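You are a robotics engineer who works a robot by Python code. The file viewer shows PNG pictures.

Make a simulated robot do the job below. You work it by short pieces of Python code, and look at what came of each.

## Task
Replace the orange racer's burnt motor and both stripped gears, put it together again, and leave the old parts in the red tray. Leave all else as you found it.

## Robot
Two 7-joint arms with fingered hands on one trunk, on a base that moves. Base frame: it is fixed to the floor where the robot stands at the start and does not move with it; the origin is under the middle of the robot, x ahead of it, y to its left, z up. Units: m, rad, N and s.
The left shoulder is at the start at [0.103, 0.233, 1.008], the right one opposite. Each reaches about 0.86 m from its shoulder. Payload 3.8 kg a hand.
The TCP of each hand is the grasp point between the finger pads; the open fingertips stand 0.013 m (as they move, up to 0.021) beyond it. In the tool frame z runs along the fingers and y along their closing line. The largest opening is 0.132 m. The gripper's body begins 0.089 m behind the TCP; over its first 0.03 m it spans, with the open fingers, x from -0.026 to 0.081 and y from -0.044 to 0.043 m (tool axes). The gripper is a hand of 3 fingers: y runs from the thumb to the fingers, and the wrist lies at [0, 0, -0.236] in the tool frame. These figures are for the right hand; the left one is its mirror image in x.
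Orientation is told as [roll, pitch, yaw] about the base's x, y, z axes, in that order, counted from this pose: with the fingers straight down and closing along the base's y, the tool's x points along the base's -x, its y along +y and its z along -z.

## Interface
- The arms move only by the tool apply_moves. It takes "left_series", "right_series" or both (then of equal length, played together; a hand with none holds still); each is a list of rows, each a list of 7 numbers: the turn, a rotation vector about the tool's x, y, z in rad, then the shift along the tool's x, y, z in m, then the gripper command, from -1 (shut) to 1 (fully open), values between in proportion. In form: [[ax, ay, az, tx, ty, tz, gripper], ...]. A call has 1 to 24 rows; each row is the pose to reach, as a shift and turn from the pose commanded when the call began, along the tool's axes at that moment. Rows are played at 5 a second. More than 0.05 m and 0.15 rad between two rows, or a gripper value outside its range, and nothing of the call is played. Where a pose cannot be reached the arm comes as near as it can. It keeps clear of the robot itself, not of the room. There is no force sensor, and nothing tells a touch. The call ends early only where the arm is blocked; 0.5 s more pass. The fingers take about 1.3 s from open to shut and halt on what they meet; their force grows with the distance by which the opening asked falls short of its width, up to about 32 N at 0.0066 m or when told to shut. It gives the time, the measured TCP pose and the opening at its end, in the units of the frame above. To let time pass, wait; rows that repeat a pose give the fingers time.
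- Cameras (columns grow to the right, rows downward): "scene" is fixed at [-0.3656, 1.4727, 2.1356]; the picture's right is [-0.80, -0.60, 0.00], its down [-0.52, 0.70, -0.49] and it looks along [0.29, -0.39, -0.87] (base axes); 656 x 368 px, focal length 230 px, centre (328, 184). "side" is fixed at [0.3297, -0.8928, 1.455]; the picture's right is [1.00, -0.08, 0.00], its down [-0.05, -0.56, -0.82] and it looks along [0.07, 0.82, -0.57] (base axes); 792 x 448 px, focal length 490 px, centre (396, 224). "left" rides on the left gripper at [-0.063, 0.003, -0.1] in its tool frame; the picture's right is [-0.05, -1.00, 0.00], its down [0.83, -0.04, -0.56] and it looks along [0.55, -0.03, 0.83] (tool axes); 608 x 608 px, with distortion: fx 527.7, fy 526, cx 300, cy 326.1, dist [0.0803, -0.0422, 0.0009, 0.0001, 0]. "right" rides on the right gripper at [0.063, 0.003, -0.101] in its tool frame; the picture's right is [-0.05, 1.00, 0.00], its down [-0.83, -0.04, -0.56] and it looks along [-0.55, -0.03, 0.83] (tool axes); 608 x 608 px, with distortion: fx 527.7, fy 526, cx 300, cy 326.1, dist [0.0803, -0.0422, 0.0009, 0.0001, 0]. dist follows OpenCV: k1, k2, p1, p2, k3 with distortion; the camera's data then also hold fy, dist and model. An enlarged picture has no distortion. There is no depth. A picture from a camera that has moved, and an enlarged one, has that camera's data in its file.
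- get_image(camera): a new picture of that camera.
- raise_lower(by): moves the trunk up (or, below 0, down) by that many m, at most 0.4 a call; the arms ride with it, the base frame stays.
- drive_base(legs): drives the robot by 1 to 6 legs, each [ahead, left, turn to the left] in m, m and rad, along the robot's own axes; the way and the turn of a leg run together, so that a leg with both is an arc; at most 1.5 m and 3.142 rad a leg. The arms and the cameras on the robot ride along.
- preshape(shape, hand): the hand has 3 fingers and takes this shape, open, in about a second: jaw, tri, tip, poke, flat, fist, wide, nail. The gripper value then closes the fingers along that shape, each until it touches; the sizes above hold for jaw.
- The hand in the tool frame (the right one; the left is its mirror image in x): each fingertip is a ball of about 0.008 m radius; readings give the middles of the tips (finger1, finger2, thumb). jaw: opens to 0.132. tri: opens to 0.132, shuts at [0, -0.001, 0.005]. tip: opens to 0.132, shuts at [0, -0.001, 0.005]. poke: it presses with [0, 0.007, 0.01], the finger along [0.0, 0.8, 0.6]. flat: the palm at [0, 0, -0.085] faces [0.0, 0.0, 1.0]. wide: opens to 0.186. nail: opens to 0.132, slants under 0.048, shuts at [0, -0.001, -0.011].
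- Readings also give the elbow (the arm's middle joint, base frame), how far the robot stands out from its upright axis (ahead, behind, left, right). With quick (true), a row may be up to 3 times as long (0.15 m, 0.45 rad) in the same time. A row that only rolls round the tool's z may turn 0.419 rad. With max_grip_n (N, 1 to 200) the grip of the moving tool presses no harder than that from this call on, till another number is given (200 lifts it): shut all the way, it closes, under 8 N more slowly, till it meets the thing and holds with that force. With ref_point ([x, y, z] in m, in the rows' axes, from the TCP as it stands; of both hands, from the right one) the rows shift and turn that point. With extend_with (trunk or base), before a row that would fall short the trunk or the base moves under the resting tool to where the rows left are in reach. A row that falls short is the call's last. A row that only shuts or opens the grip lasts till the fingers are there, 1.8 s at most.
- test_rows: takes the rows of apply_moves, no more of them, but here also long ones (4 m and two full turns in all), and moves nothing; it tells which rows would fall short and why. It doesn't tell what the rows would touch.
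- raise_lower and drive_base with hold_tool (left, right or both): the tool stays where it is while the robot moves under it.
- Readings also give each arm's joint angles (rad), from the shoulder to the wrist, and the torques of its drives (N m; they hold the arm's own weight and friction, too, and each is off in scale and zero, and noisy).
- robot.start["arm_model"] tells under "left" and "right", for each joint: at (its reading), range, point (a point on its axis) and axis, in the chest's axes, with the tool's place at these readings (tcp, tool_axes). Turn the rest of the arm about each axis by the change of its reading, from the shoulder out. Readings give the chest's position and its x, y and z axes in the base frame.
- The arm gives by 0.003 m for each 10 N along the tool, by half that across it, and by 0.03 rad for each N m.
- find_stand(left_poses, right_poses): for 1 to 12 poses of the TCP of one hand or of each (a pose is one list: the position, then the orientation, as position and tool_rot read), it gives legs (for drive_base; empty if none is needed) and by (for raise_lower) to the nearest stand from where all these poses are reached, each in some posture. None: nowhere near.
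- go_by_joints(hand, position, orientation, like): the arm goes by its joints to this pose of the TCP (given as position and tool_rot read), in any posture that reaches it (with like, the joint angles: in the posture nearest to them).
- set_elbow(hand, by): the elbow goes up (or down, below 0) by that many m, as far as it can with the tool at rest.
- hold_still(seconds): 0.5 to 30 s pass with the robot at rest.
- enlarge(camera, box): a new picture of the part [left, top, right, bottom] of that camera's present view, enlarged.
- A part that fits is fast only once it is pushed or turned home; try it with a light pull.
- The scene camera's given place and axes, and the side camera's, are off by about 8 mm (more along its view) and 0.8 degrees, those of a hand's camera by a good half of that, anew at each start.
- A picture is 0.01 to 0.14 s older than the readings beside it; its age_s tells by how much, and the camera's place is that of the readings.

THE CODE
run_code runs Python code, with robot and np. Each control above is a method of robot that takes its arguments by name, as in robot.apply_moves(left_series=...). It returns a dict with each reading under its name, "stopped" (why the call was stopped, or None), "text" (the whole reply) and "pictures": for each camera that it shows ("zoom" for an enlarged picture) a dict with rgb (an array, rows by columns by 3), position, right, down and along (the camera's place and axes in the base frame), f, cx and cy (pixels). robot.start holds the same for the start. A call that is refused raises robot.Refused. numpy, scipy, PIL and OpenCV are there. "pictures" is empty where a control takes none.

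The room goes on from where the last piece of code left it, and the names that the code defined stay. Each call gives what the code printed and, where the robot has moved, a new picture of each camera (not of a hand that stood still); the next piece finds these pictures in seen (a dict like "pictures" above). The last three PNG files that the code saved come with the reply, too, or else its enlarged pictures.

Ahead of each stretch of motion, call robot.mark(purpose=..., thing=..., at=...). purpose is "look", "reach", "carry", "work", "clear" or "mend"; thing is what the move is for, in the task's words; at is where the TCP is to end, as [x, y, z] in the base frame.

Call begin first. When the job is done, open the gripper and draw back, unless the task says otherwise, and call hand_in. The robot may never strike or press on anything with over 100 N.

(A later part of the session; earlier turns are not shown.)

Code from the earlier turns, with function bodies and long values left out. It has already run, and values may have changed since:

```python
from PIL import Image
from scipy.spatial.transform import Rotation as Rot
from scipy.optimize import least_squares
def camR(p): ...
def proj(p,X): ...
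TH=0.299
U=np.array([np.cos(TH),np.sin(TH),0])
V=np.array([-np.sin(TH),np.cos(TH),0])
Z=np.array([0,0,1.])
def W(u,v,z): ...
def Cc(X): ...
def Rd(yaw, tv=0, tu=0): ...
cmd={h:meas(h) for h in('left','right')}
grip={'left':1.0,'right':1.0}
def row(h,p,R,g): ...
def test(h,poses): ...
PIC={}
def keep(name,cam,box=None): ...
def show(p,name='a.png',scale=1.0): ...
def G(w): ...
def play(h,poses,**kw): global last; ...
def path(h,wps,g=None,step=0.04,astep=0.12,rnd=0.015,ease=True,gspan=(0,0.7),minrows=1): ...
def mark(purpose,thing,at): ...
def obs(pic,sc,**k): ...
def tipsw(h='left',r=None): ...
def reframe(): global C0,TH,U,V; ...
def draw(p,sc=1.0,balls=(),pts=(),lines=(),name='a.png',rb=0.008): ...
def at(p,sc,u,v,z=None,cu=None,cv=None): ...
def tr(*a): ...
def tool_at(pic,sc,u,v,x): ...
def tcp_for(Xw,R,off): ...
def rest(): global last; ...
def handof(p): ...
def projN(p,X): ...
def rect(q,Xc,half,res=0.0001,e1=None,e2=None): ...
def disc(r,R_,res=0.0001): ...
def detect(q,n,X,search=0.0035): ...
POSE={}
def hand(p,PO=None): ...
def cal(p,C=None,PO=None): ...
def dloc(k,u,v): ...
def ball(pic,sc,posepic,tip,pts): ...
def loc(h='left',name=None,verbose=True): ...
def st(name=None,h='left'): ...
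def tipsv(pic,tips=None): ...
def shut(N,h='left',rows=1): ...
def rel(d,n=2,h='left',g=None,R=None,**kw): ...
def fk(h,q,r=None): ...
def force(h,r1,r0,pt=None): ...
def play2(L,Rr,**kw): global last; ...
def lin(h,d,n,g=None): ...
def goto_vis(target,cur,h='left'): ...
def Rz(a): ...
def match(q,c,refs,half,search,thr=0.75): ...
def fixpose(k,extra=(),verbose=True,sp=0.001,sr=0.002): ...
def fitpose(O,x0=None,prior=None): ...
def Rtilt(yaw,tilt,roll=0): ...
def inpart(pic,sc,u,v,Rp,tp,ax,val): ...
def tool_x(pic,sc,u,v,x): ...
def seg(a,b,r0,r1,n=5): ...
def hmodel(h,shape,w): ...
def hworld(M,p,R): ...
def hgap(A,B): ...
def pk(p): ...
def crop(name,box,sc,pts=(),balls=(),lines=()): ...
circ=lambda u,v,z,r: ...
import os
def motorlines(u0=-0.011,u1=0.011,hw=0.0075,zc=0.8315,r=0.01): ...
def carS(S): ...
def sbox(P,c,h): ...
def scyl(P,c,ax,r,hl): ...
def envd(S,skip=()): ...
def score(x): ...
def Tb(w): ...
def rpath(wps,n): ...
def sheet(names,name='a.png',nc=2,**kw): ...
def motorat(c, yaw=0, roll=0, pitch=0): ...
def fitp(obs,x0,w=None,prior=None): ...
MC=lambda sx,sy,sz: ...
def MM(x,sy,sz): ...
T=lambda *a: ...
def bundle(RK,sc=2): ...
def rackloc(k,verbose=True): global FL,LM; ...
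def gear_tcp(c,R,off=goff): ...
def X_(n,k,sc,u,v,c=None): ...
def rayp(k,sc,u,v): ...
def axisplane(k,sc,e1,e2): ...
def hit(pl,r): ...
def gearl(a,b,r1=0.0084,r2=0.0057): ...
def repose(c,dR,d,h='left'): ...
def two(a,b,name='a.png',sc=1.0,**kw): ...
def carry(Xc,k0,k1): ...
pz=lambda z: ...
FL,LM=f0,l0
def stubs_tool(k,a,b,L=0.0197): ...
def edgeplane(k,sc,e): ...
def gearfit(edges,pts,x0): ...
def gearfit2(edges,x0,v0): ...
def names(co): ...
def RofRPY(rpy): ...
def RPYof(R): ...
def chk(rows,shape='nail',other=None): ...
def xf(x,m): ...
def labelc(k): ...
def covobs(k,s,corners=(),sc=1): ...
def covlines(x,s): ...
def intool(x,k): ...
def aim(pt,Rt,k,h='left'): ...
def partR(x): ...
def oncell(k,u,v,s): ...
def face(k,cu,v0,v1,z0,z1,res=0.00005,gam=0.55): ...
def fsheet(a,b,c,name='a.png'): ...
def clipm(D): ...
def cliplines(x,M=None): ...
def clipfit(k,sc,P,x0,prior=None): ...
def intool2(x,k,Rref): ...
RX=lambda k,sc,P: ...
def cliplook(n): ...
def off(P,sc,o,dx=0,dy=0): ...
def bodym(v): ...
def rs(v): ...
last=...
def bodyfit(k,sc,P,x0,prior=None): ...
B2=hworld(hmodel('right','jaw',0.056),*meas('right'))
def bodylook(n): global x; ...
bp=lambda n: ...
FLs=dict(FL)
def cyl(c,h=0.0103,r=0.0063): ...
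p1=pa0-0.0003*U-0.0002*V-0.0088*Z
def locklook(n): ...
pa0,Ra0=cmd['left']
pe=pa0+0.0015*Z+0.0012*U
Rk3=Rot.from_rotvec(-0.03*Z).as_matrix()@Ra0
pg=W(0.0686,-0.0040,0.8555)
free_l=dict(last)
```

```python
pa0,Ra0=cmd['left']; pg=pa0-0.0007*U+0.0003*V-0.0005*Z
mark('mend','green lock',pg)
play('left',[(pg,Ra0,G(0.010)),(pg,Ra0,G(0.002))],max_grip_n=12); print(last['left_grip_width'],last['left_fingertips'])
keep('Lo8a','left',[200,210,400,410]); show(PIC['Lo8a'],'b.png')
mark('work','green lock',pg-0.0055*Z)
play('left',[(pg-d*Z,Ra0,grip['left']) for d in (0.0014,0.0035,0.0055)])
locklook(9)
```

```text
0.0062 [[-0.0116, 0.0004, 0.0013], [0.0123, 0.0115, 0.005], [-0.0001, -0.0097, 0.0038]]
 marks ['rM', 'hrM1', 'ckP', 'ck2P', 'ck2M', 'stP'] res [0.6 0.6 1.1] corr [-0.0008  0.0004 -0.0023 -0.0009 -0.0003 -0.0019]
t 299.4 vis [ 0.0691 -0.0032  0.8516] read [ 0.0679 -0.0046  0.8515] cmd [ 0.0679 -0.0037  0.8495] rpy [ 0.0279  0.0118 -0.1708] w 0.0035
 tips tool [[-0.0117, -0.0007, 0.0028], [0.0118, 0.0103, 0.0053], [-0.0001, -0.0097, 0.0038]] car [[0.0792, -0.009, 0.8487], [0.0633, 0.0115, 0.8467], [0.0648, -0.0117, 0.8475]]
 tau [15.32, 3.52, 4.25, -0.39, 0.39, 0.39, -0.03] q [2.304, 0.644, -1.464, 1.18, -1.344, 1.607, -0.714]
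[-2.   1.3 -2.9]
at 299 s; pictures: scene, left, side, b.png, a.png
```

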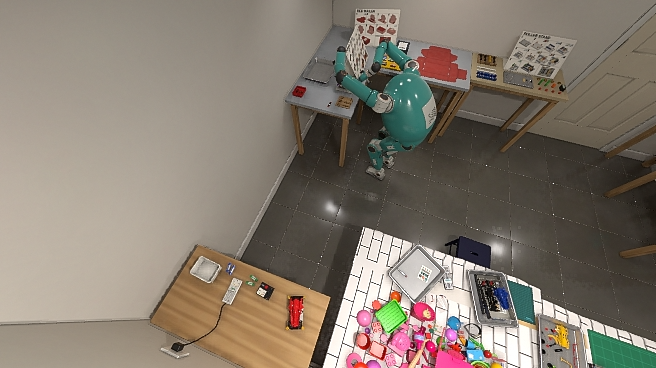

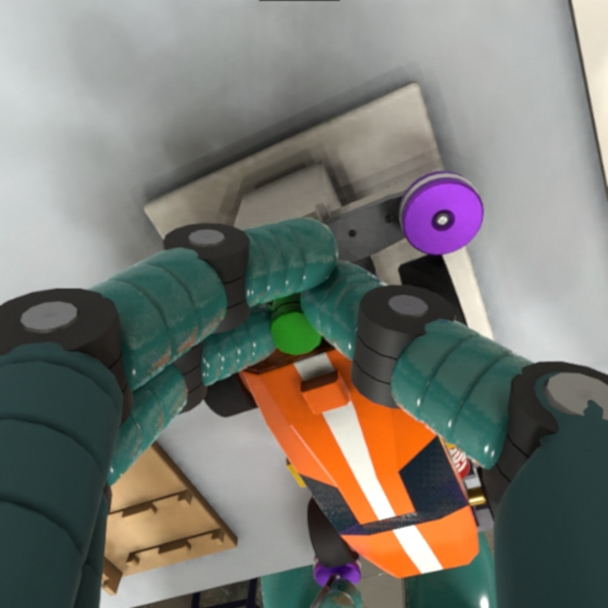

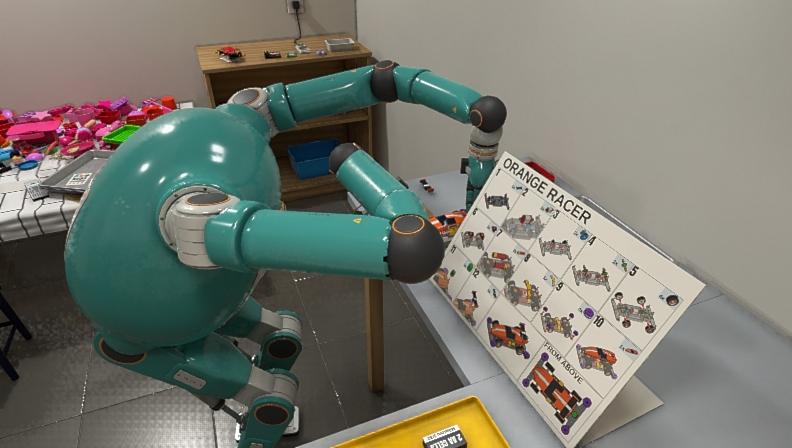

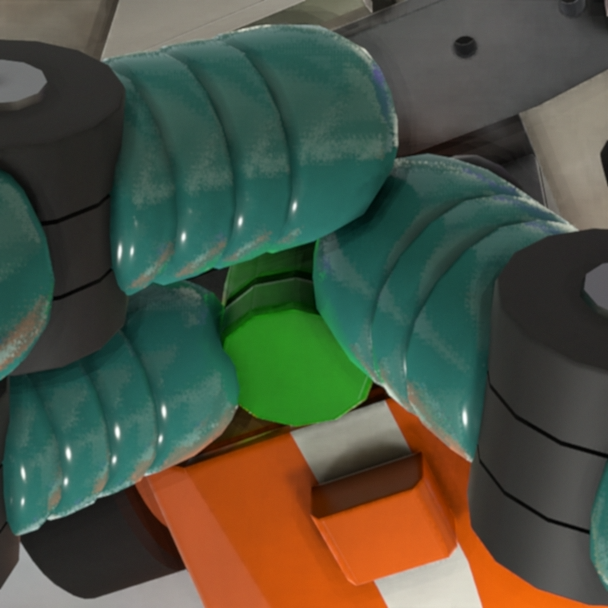

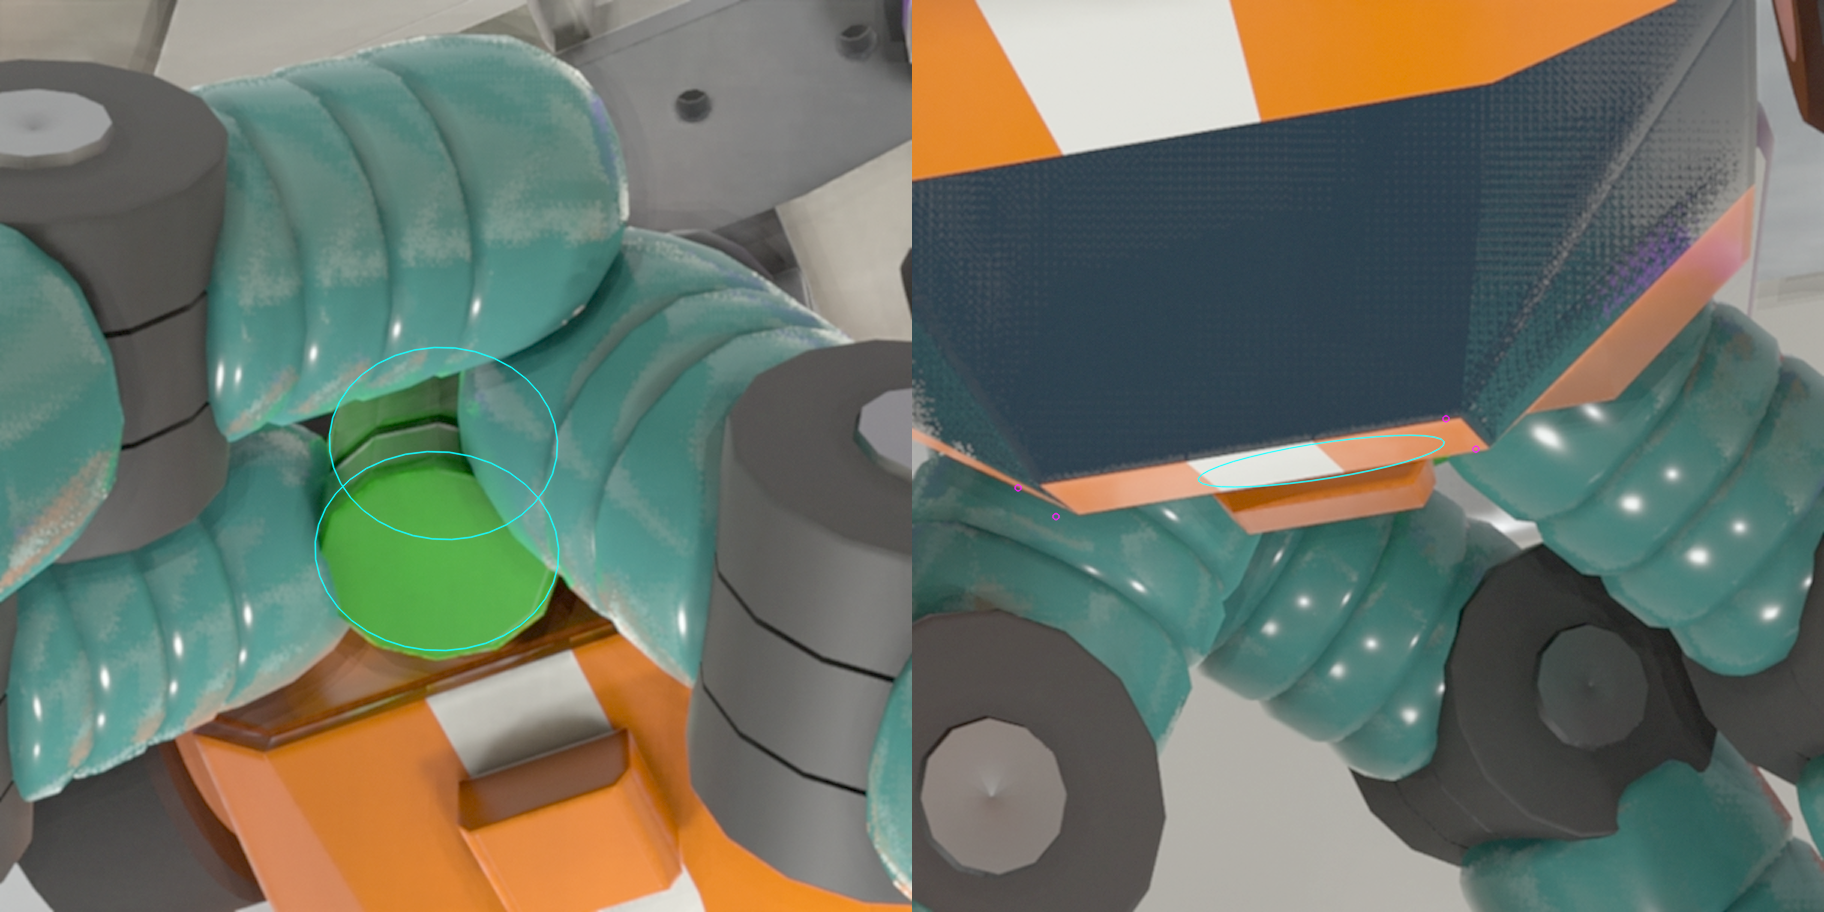

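```python
def lk(k,sc,c,ts,pg_):
    a=at(k,sc,*c,z=0.8515); t=np.mean([at(k,sc,*q,z=0.8512) for q in ts],0); g=np.mean([at(k,sc,*q,z=0.8553) for q in pg_],0)
    print(k,a[:2].round(4),'stripe',t[:2].round(4),'peg',g[:2].round(4),'rel',(a-t)[:2].round(4))
lk('Lo9a',1.5,(438,559),[(428,697),(573,652)],[(462,831),(628,779)])
lk('Lo7a',1.5,(442,523),[(438,647),(580,601)],[(471,779),(634,727)])
Image.fromarray(np.hstack([crop('Lk2z',(200,240,440,540),3),crop('Lk3z',(200,240,440,540),3)])).save('a.png'); os.remove('_t.png')
keep('Lo9b','left',[247,280,349,382]); Image.fromarray(crop('Lo9b',(0,0,608,608),1.5)).save('b.png'); os.remove('_t.png')
```

```text
Lo9a [ 0.0612 -0.0003] stripe [ 0.0528 -0.0001] peg [ 0.0467 -0.0001] rel [ 0.0084 -0.0002]
Lo7a [0.0606 0.0004] stripe [ 0.0528 -0.0001] peg [ 0.0466 -0.    ] rel [0.0077 0.0005]
at 299 s; pictures: a.png, b.png
```

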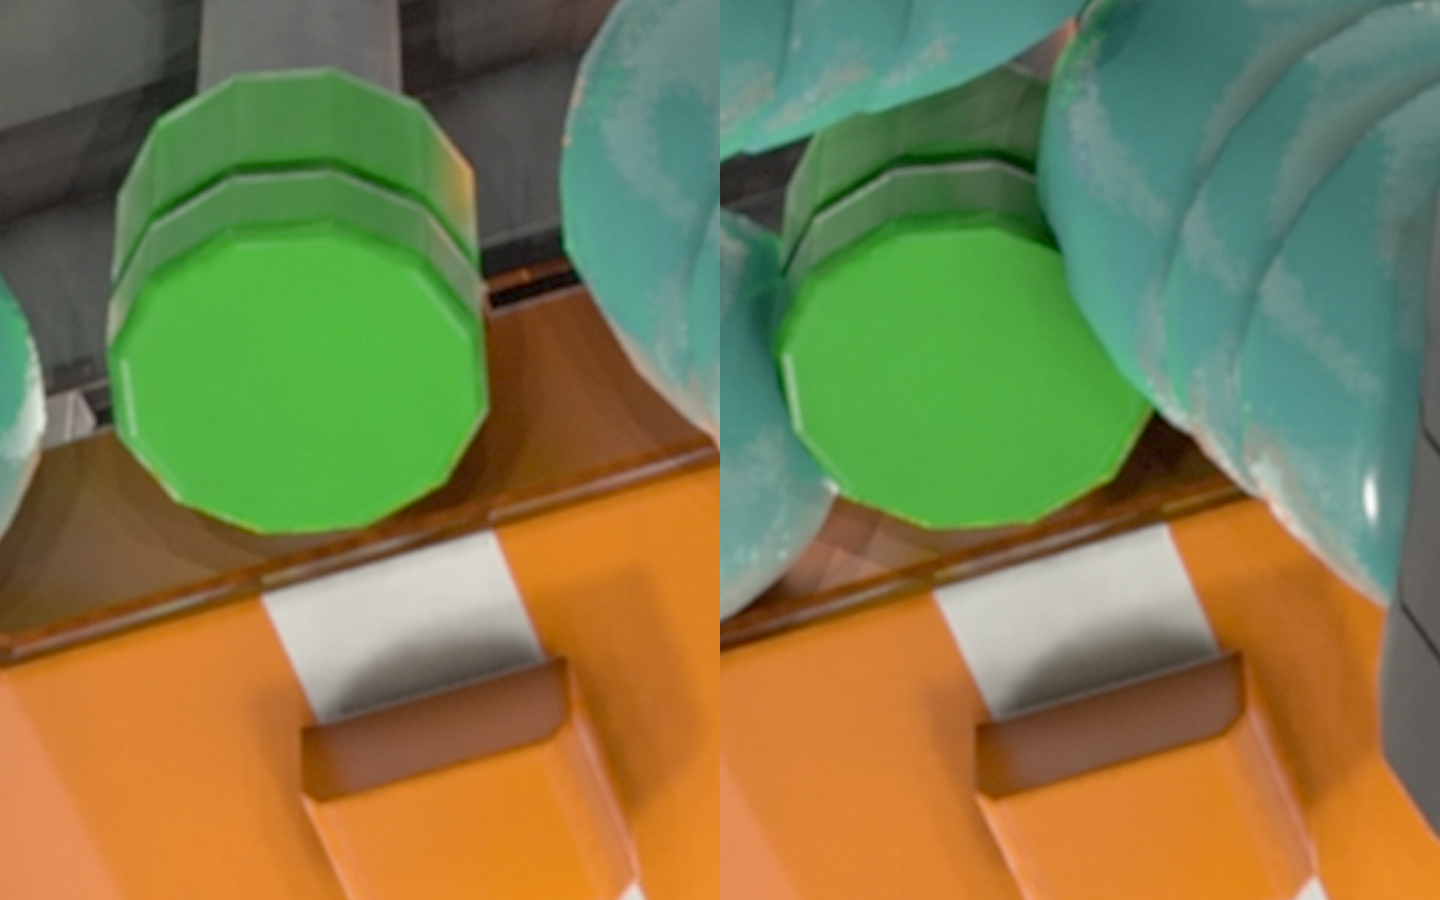

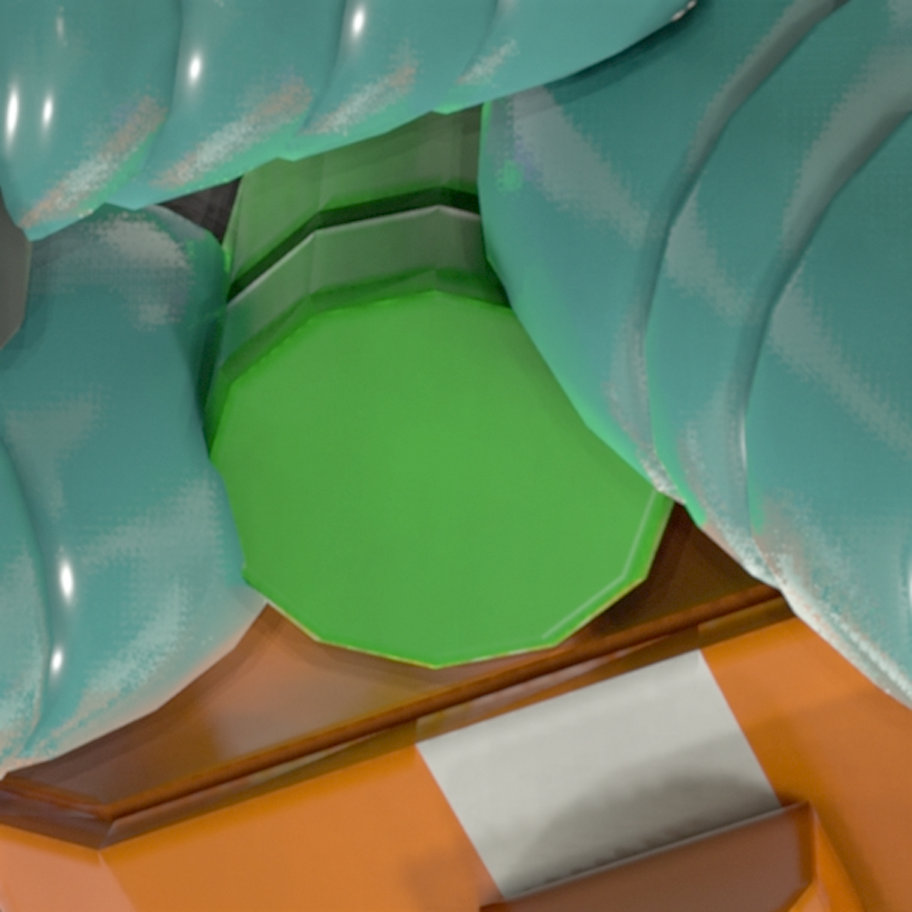

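```python
lk('Lk2z',3,(300+600,377+720),[(263+600,595+720),(495+600,533+720)],[(305+600,797+720),(570+600,715+720)])
pa0,Ra0=cmd['left']
mark('work','green lock',pa0+0.0052*Z)
play('left',[(pa0+0.0005*U+d*Z,Ra0,grip['left']) for d in (0.0025,0.0042,0.0052)])
locklook(10); keep('Lo10b','left',[247,275,349,377]); Image.fromarray(crop('Lo10b',(0,0,608,608),1.5)).save('b.png'); os.remove('_t.png')
```

```text
Lk2z [ 0.0613 -0.0003] stripe [ 0.0528 -0.0001] peg [ 0.0472 -0.0002] rel [ 0.0085 -0.0002]
 marks ['rM', 'hrM1', 'ckP', 'ck2P', 'ck2M', 'stP'] res [0.6 0.8 0.9] corr [-0.0007  0.0004 -0.0016 -0.0008 -0.0006 -0.0014]
t 300.5 vis [ 0.0694 -0.0026  0.8537] read [ 0.0691 -0.0029  0.854 ] cmd [ 0.0684 -0.0037  0.8547] rpy [ 0.0277  0.0138 -0.1698] w 0.0027
 tips tool [[-0.0114, 0.0005, 0.0032], [0.0118, 0.0103, 0.0053], [0.0, -0.0112, 0.0038]] car [[0.0798, -0.0072, 0.8504], [0.0636, 0.0121, 0.8489], [0.0643, -0.0125, 0.8496]]
 tau [18.6, 5.32, 5.99, -0.25, 0.25, 0.02, -0.03] q [2.307, 0.644, -1.463, 1.175, -1.34, 1.614, -0.717]
[-1.1 -0.1  2.6]
at 300 s; pictures: scene, side, a.png, b.png
```

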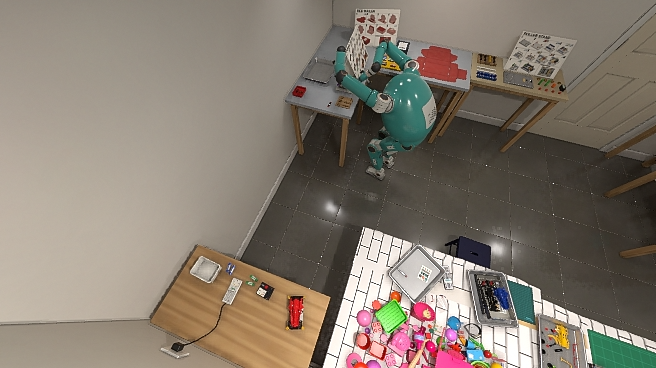

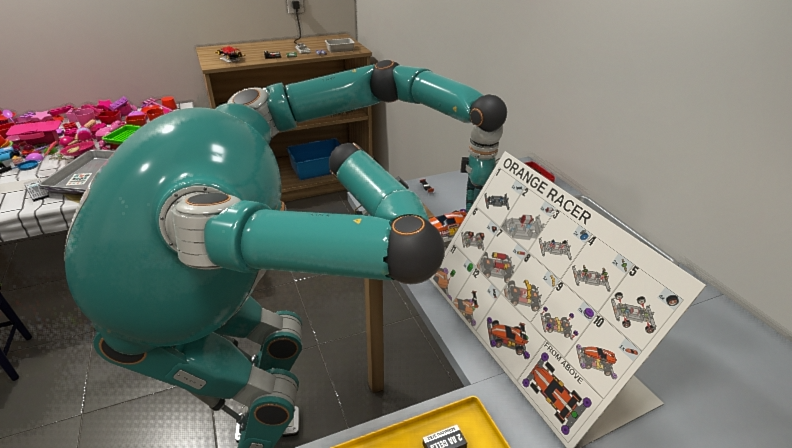

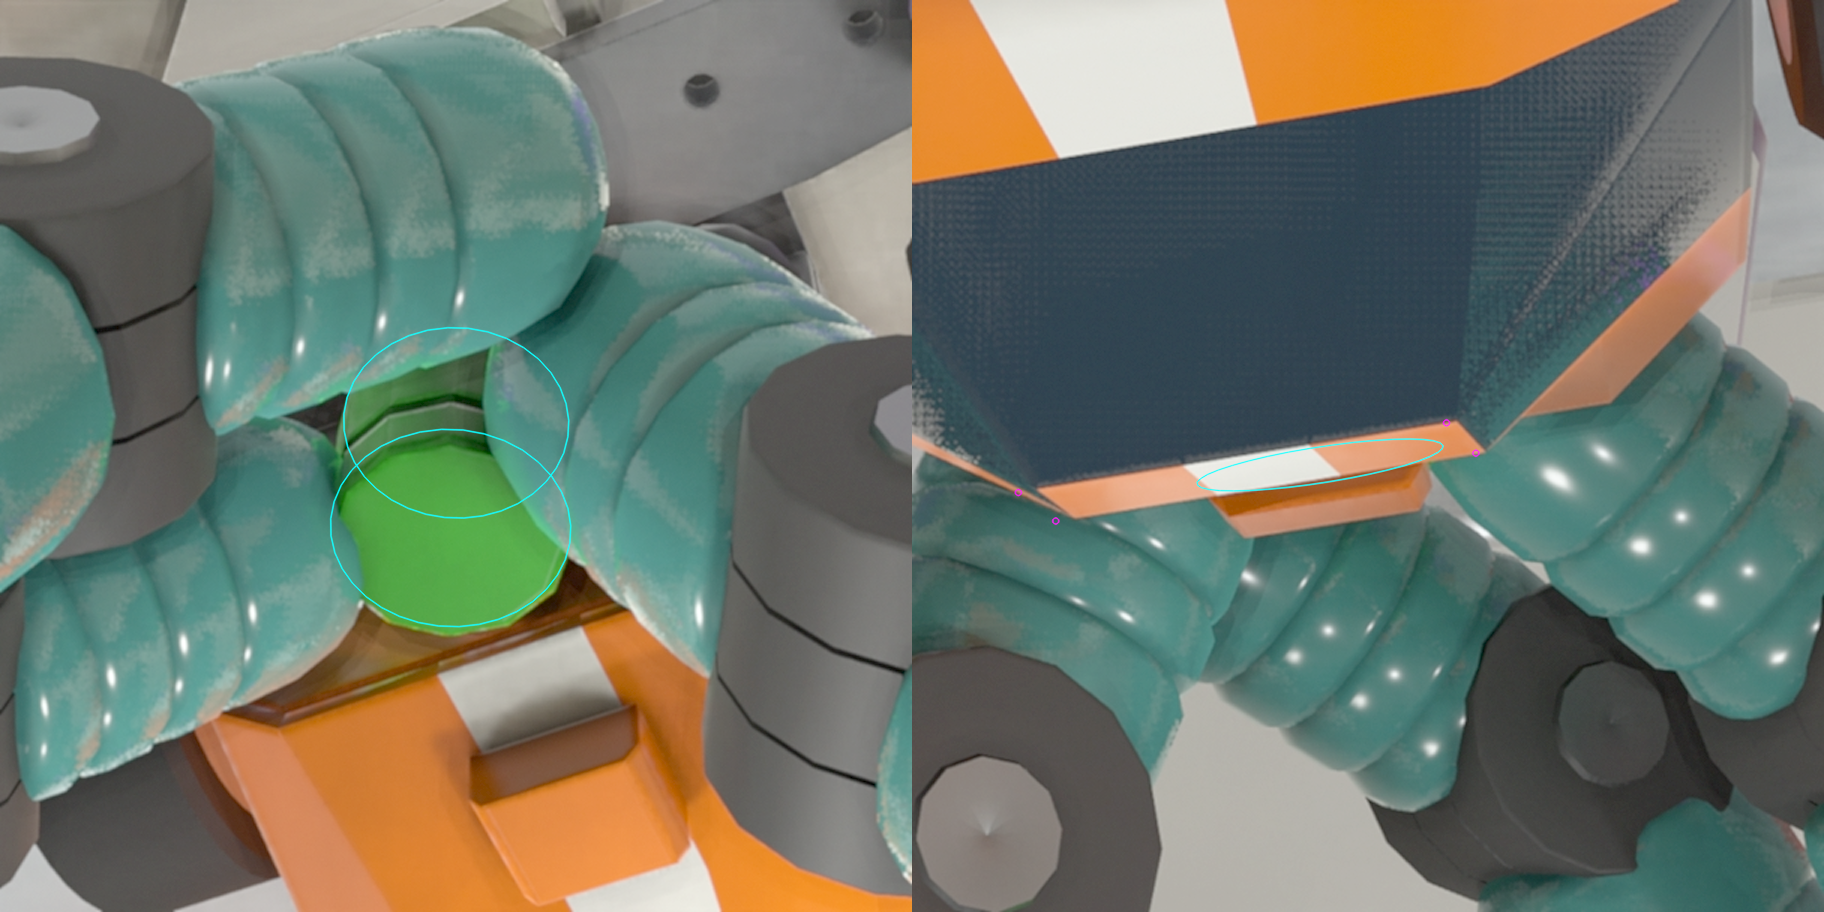

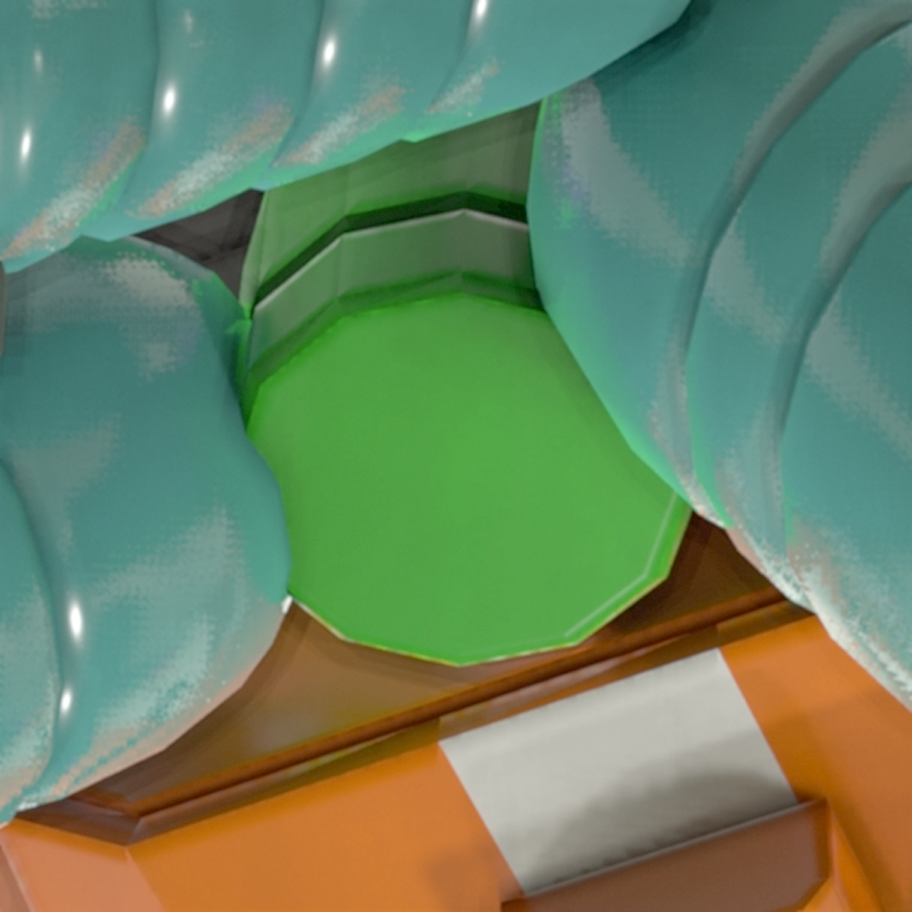

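```python
pa0,Ra0=cmd['left']; pr_=pa0-0.0006*Z+0.0012*U
mark('clear','green lock',pr_)
play('left',[(pr_,Ra0,grip['left']),(pr_,Ra0,G(0.0135))]); print(last['left_grip_width'],last['left_fingertips'])
keep('Lo11a','left',[200,210,400,410])
if last['left_grip_width']>0.010:
    hv=W(0.070,0.245,0.7975+0.020); Rw=Rd(TH)
    rows=path('left',[(pr_+0.022*Z+0.003*U,None),(W(0.075,0.04,0.885),None),(W(0.071,0.22,0.865),Rw),(hv+0.02*Z,Rw),(hv,Rw)],g=G(0.070),step=0.036,rnd=0.014,gspan=(0.15,0.7))
    chk(rows,'jaw',B2)
    mark('reach','wing',hv); play('left',rows)
    FL.clear(); p,R=st('Lp1'); keep('Lp1a','left',[160,130,460,430]); keep('Rp1a','right',[300,345,402,447])
    sheet(['Lp1a','Lo11a','Lw4z','Lw5z','Lw6a','Rp1a'],nc=3)
```

```text
0.0132 [[-0.0121, 0.0121, 0.004], [0.0123, 0.0156, 0.0058], [-0.0002, -0.0161, 0.0041]]
[ 0.071 -0.004  0.861] 0.0 0.007 0.1014 [(0.0088, 'post'), (0.0156, 'wheel1-1')]
[0.073 0.004 0.877] 0.0 0.018 0.104 [(0.0182, 'post'), (0.0308, 'wall1')]
[0.075 0.037 0.884] 0.0 0.034 0.0992 [(0.0274, 'post'), (0.0342, 'wheel11')]
[0.074 0.072 0.881] 0.09 0.035 0.0956 [(0.033, 'wheel11'), (0.0353, 'roller11')]
[0.073 0.108 0.877] 0.09 0.036 0.0997 [(0.041, 'roller11'), (0.0465, 'wheel11')]
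[0.073 0.143 0.874] 0.09 0.036 0.1087 [(0.0597, 'roller11'), (0.0655, 'wheel11')]
[0.072 0.178 0.87 ] 0.09 0.036 0.1233 [(0.0698, 'table'), (0.0807, 'roller11')]
[0.071 0.213 0.865] 0.09 0.035 0.1436 [(0.0655, 'table'), (0.1067, 'roller11')]
[0.07  0.238 0.844] 0.02 0.033 0.1571 [(0.0448, 'table'), (0.1217, 'roller11')]
[0.07  0.245 0.825] 0.0 0.021 0.161 [(0.0253, 'table'), (0.1212, 'roller11')]
[0.07  0.245 0.818] 0.0 0.007 0.1613 [(0.018, 'table'), (0.1194, 'roller11')]
 no landmarks
t 304.8 vis [0.0688 0.2452 0.8169] read [0.069  0.2439 0.8163] cmd [0.07   0.245  0.8175] rpy [ 0.0023 -0.0046  0.3005] w 0.0693
 tips tool [[-0.012, 0.0431, 0.0047], [0.0113, 0.0434, 0.0041], [-0.0005, -0.0432, 0.0039]] car [[0.0808, 0.2883, 0.8124], [0.0575, 0.2886, 0.8129], [0.0693, 0.202, 0.8129]]
 tau [12.34, 2.9, 5.67, -1.18, -0.15, 0.04, -0.04] q [2.171, 1.403, -1.517, 1.847, -1.365, 1.464, -0.367]
at 305 s; pictures: scene, left, side, a.png
```

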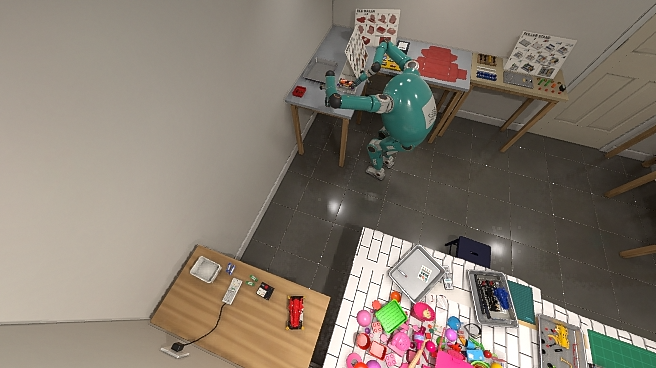

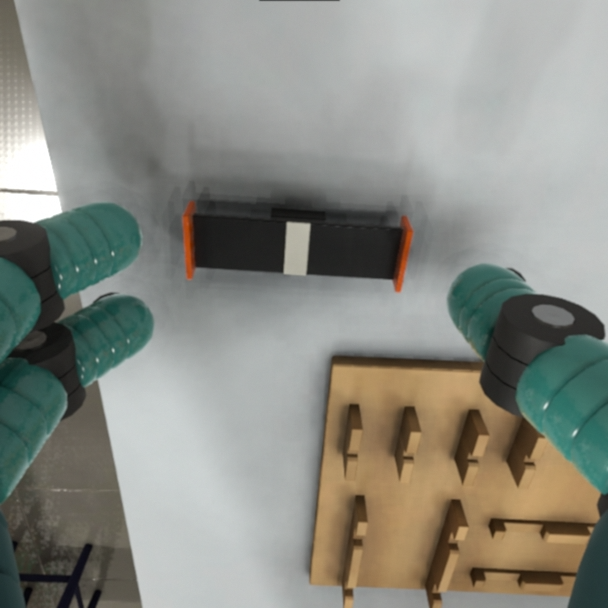

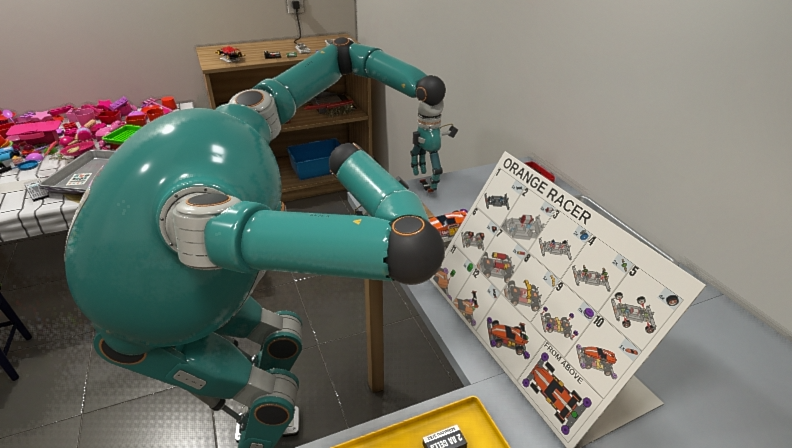

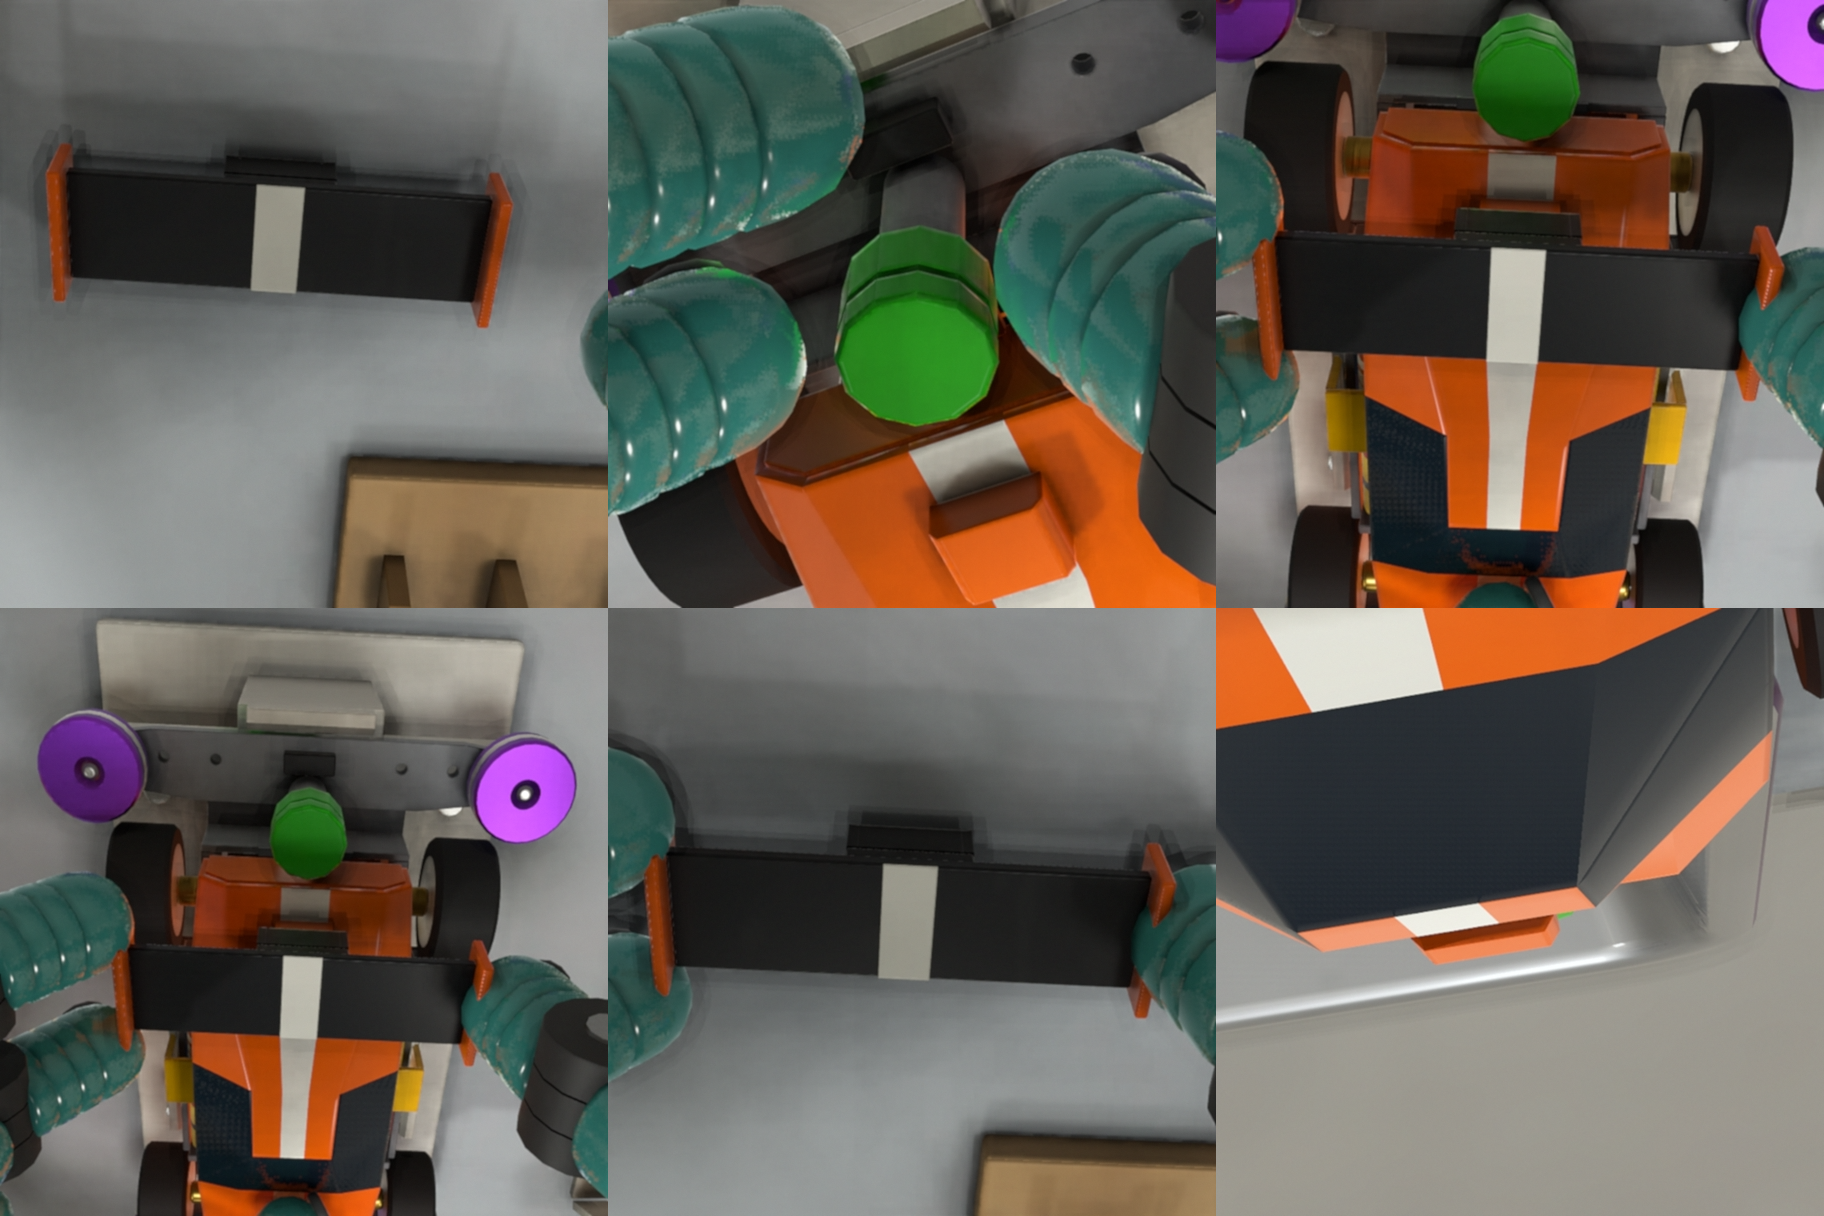

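```python
for k in ('Lw1','Lw2','Lw3','Lw4','Lw4z','Lw5','Lw5a','Lw5z','Lw6a'): print(k,Cc(hand(k)[0]).round(4),round(PIC[k]['f']),PIC[k].get('tips'))
Image.fromarray(np.vstack([crop('Lp1a',(20,120,540,350),3),crop('Lw4z',(20,180,600,420),3)[:,:1560+180][:,180:]])).save('a.png')
sheet(['Lw1','Lw2','Lw3','Lw5a'],'b.png'); os.remove('_t.png') if os.path.exists('_t.png') else None
```

```text
Lw1 [0.043  0.0007 0.868 ] 528 [[-0.0124, 0.0339, 0.0055], [0.0114, 0.0338, 0.005], [0.0002, -0.0344, 0.0035]]
Lw2 [0.0431 0.0009 0.869 ] 528 [[-0.0124, 0.0339, 0.0055], [0.0114, 0.0338, 0.005], [-0.0002, -0.0349, 0.004]]
Lw3 [0.043  0.0009 0.8681] 528 [[-0.0124, 0.0339, 0.0055], [0.0114, 0.0338, 0.005], [-0.0002, -0.0349, 0.004]]
Lw4 [0.043  0.0009 0.8681] 528 [[-0.0124, 0.0339, 0.0055], [0.0114, 0.0338, 0.005], [-0.0002, -0.0349, 0.004]]
Lw4z [0.0427 0.0014 0.8763] 1076 None
Lw5 [0.0427 0.0014 0.8763] 528 [[-0.0124, 0.0339, 0.0055], [0.0114, 0.0338, 0.005], [-0.0002, -0.0349, 0.004]]
Lw5a [0.0427 0.0014 0.8763] 1076 None
Lw5z [0.0427 0.0014 0.8763] 774 None
Lw6a [0.0701 0.2458 0.7984] 1076 None
at 305 s; pictures: a.png, b.png
```

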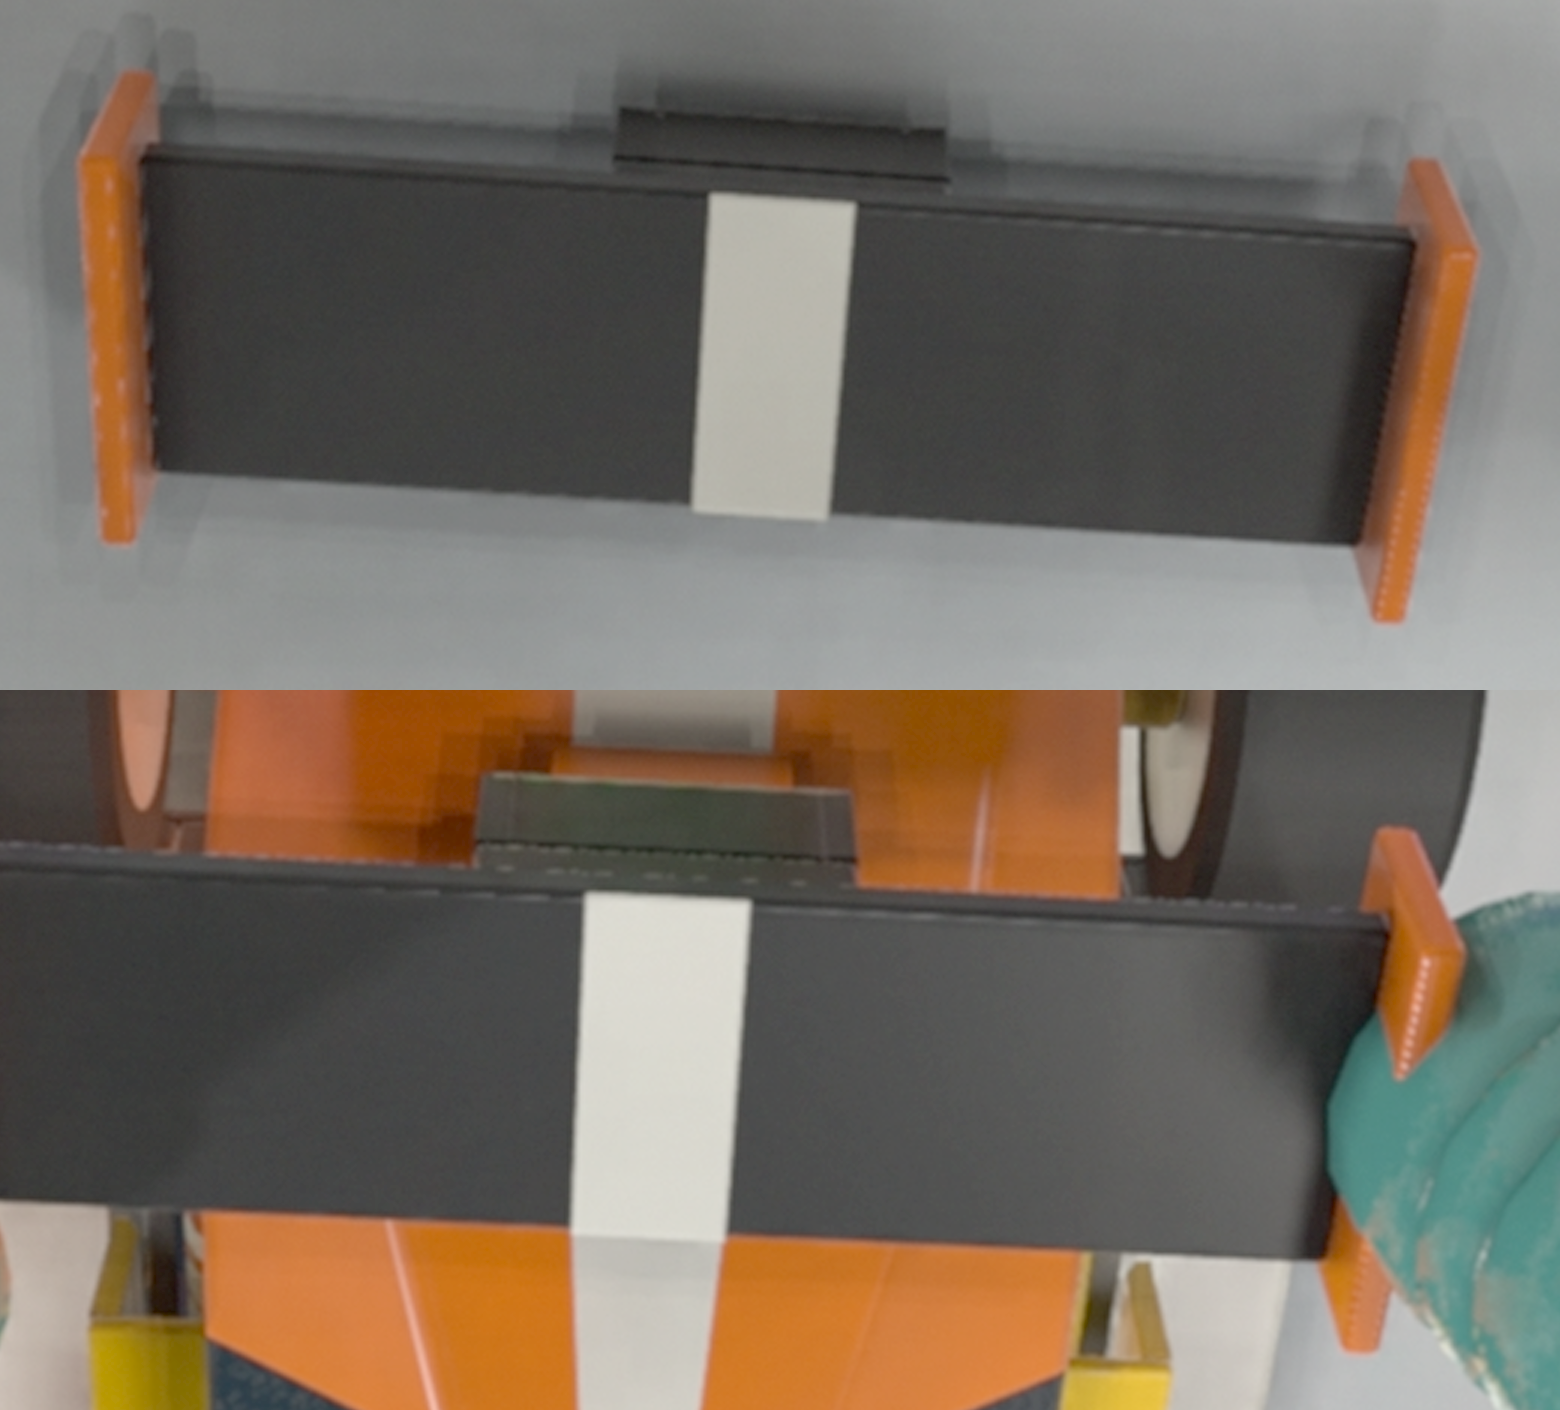

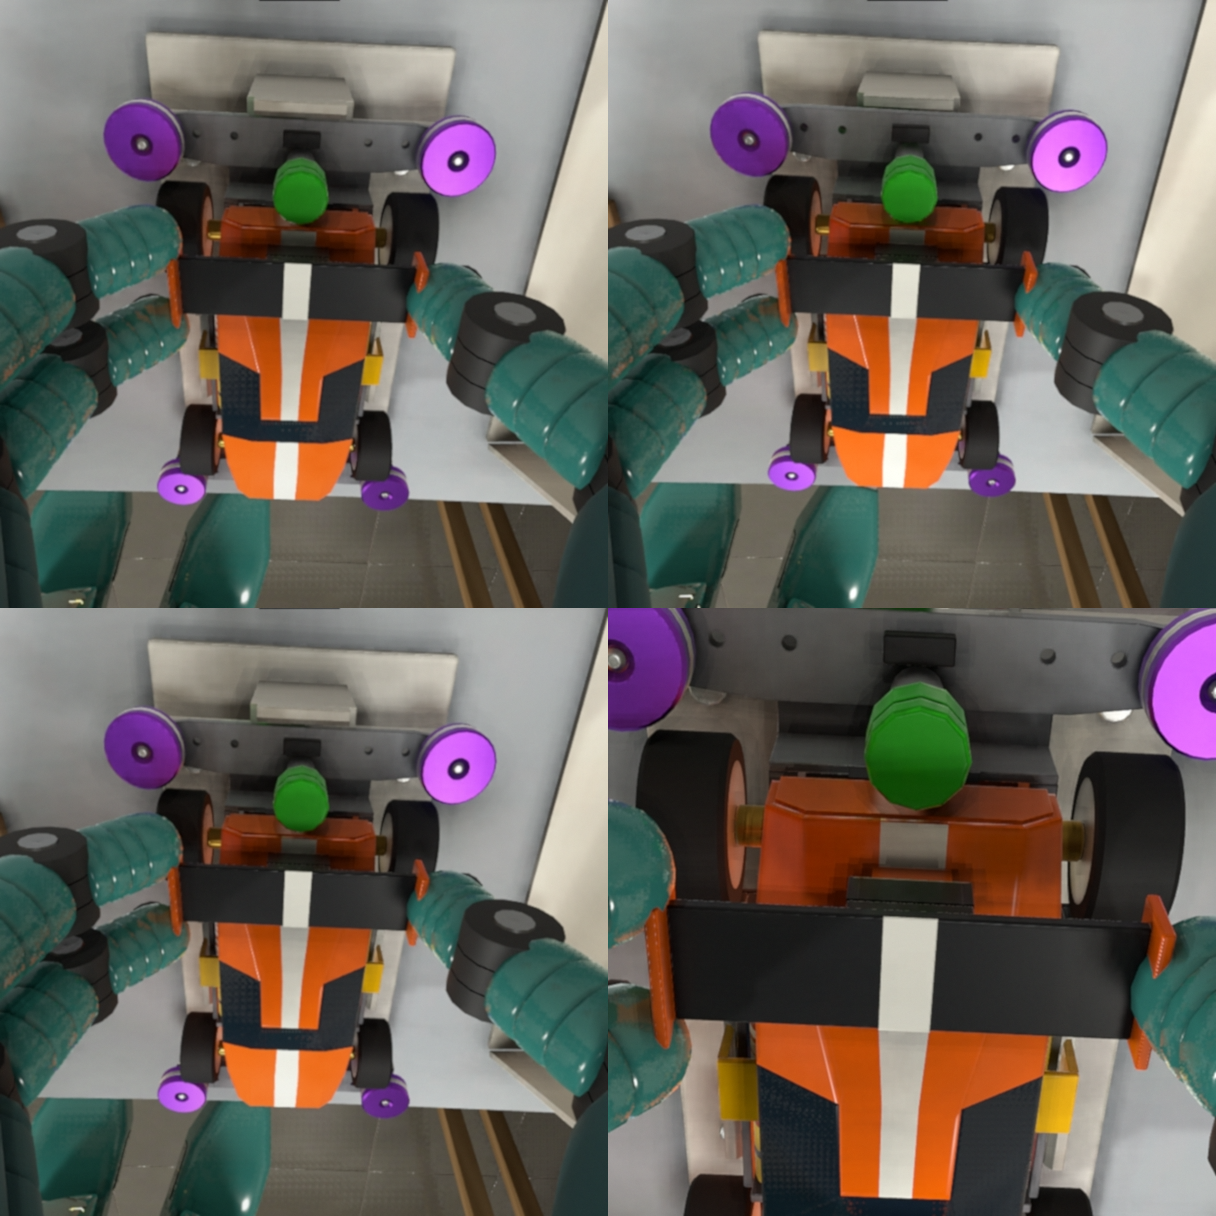

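```python
WO={'Lp1a':off(dict(sRP=(709,193),sRM=(857,202),sFM=(829,520),sFP=(692,512),tRP=(80,158),tFP=(103,543),bRP=(121,72),tRM=(1477,252),tFM=(1405,622),bRM=(1438,160),fRP=(621,107),fRM=(946,129)),3,(20,120)),
'Lw4z':off(dict(sRP=(584,203),sRM=(752,210),sFM=(727,552),sFP=(571,545),tRM=(1465,262),tFM=(1378,662),bRM=(1413,140),fRP=(482,82),fRM=(851,100)),3,(80,180))}
def wingm(v):
    up,vp,zt,zb,uf,vf,zf=v[:7]; M={}
    for s_,n in((1,'P'),(-1,'M')):
        M['sR'+n]=(0.0075,s_*0.003,0); M['sF'+n]=(-0.0075,s_*0.003,0); M['tR'+n]=(up,s_*vp,zt); M['tF'+n]=(-up,s_*vp,zt); M['bR'+n]=(up,s_*vp,zb); M['bF'+n]=(-up,s_*vp,zb); M['fR'+n]=(uf,s_*vf,zf); M['fF'+n]=(-uf,s_*vf,zf)
    return M
v0=np.r_[0.009,0.0288,0.004,-0.005,0.006,0.007,-0.0121,0.07,0.245,0.793,0,0,0,0.043,0,0.8718,0,0,0]
def rs(v):
    M=wingm(v); r=[]
    for i,k in enumerate(WO):
        for n,uv in WO[k].items(): r+=list((proj(cal(k),xf(v[7+6*i:13+6*i],M[n]))-np.array(uv))/0.5)
    return np.r_[r,(v[6]+0.0121)/0.0005,v[10:12]/0.004,v[16:18]/0.004,(v[15]-0.8718)/0.0003]
s=least_squares(rs,v0,x_scale=0.001,loss='soft_l1'); print(s.x[:7].round(4),s.x[7:].reshape(2,6).round(4),np.sort(np.abs(rs(s.x)))[-5:].round(1))
WM=wingm(s.x); xw=s.x[7:13]; xw0=s.x[13:19]
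print(intool2(xw,'Lp1a',Rw),intool2(xw0,'Lw4z',Rw),'seat',carry(xw0[:3],'Lw4z','Lw4'),carry(xw0[:3],'Lw4z','Lw3'))
def winglines(x): return [list(xf(x,[WM[n] for n in l])) for l in (['sRP','sRM','sFM','sFP','sRP'],['tRP','tFP','bFP','bRP','tRP'],['tRM','tFM','bFM','bRM','tRM'],['fRP','fRM','fFM','fFP','fRP'])]
XWS=np.r_[carry(xw0[:3],'Lw4z','Lw4'),0,0,0]
Image.fromarray(np.hstack([crop('Lp1a',(0,0,608,608),1.5,lines=winglines(xw)),crop('Lw3',(150,170,450,470),3.04,lines=winglines(XWS))[:912]])).save('a.png'); os.remove('_t.png')
```

```text
[ 0.0088  0.0283  0.0038 -0.0059  0.0062  0.0074 -0.0123] [[ 0.0703  0.2447  0.7927 -0.0013  0.0031 -0.018 ]
 [ 0.0432  0.0004  0.8723 -0.0009 -0.0027 -0.003 ]] [1.4 1.4 1.5 1.6 1.9]
(array([-0.0015, -0.0006,  0.0242]), array([-0.004,  0.008, -0.018])) (array([-0.0005, -0.001 ,  0.004 ]), array([ 0.002, -0.001, -0.004])) seat [ 0.0434 -0.      0.8641] [ 0.0435 -0.0001  0.864 ]
at 305 s; pictures: a.png
```

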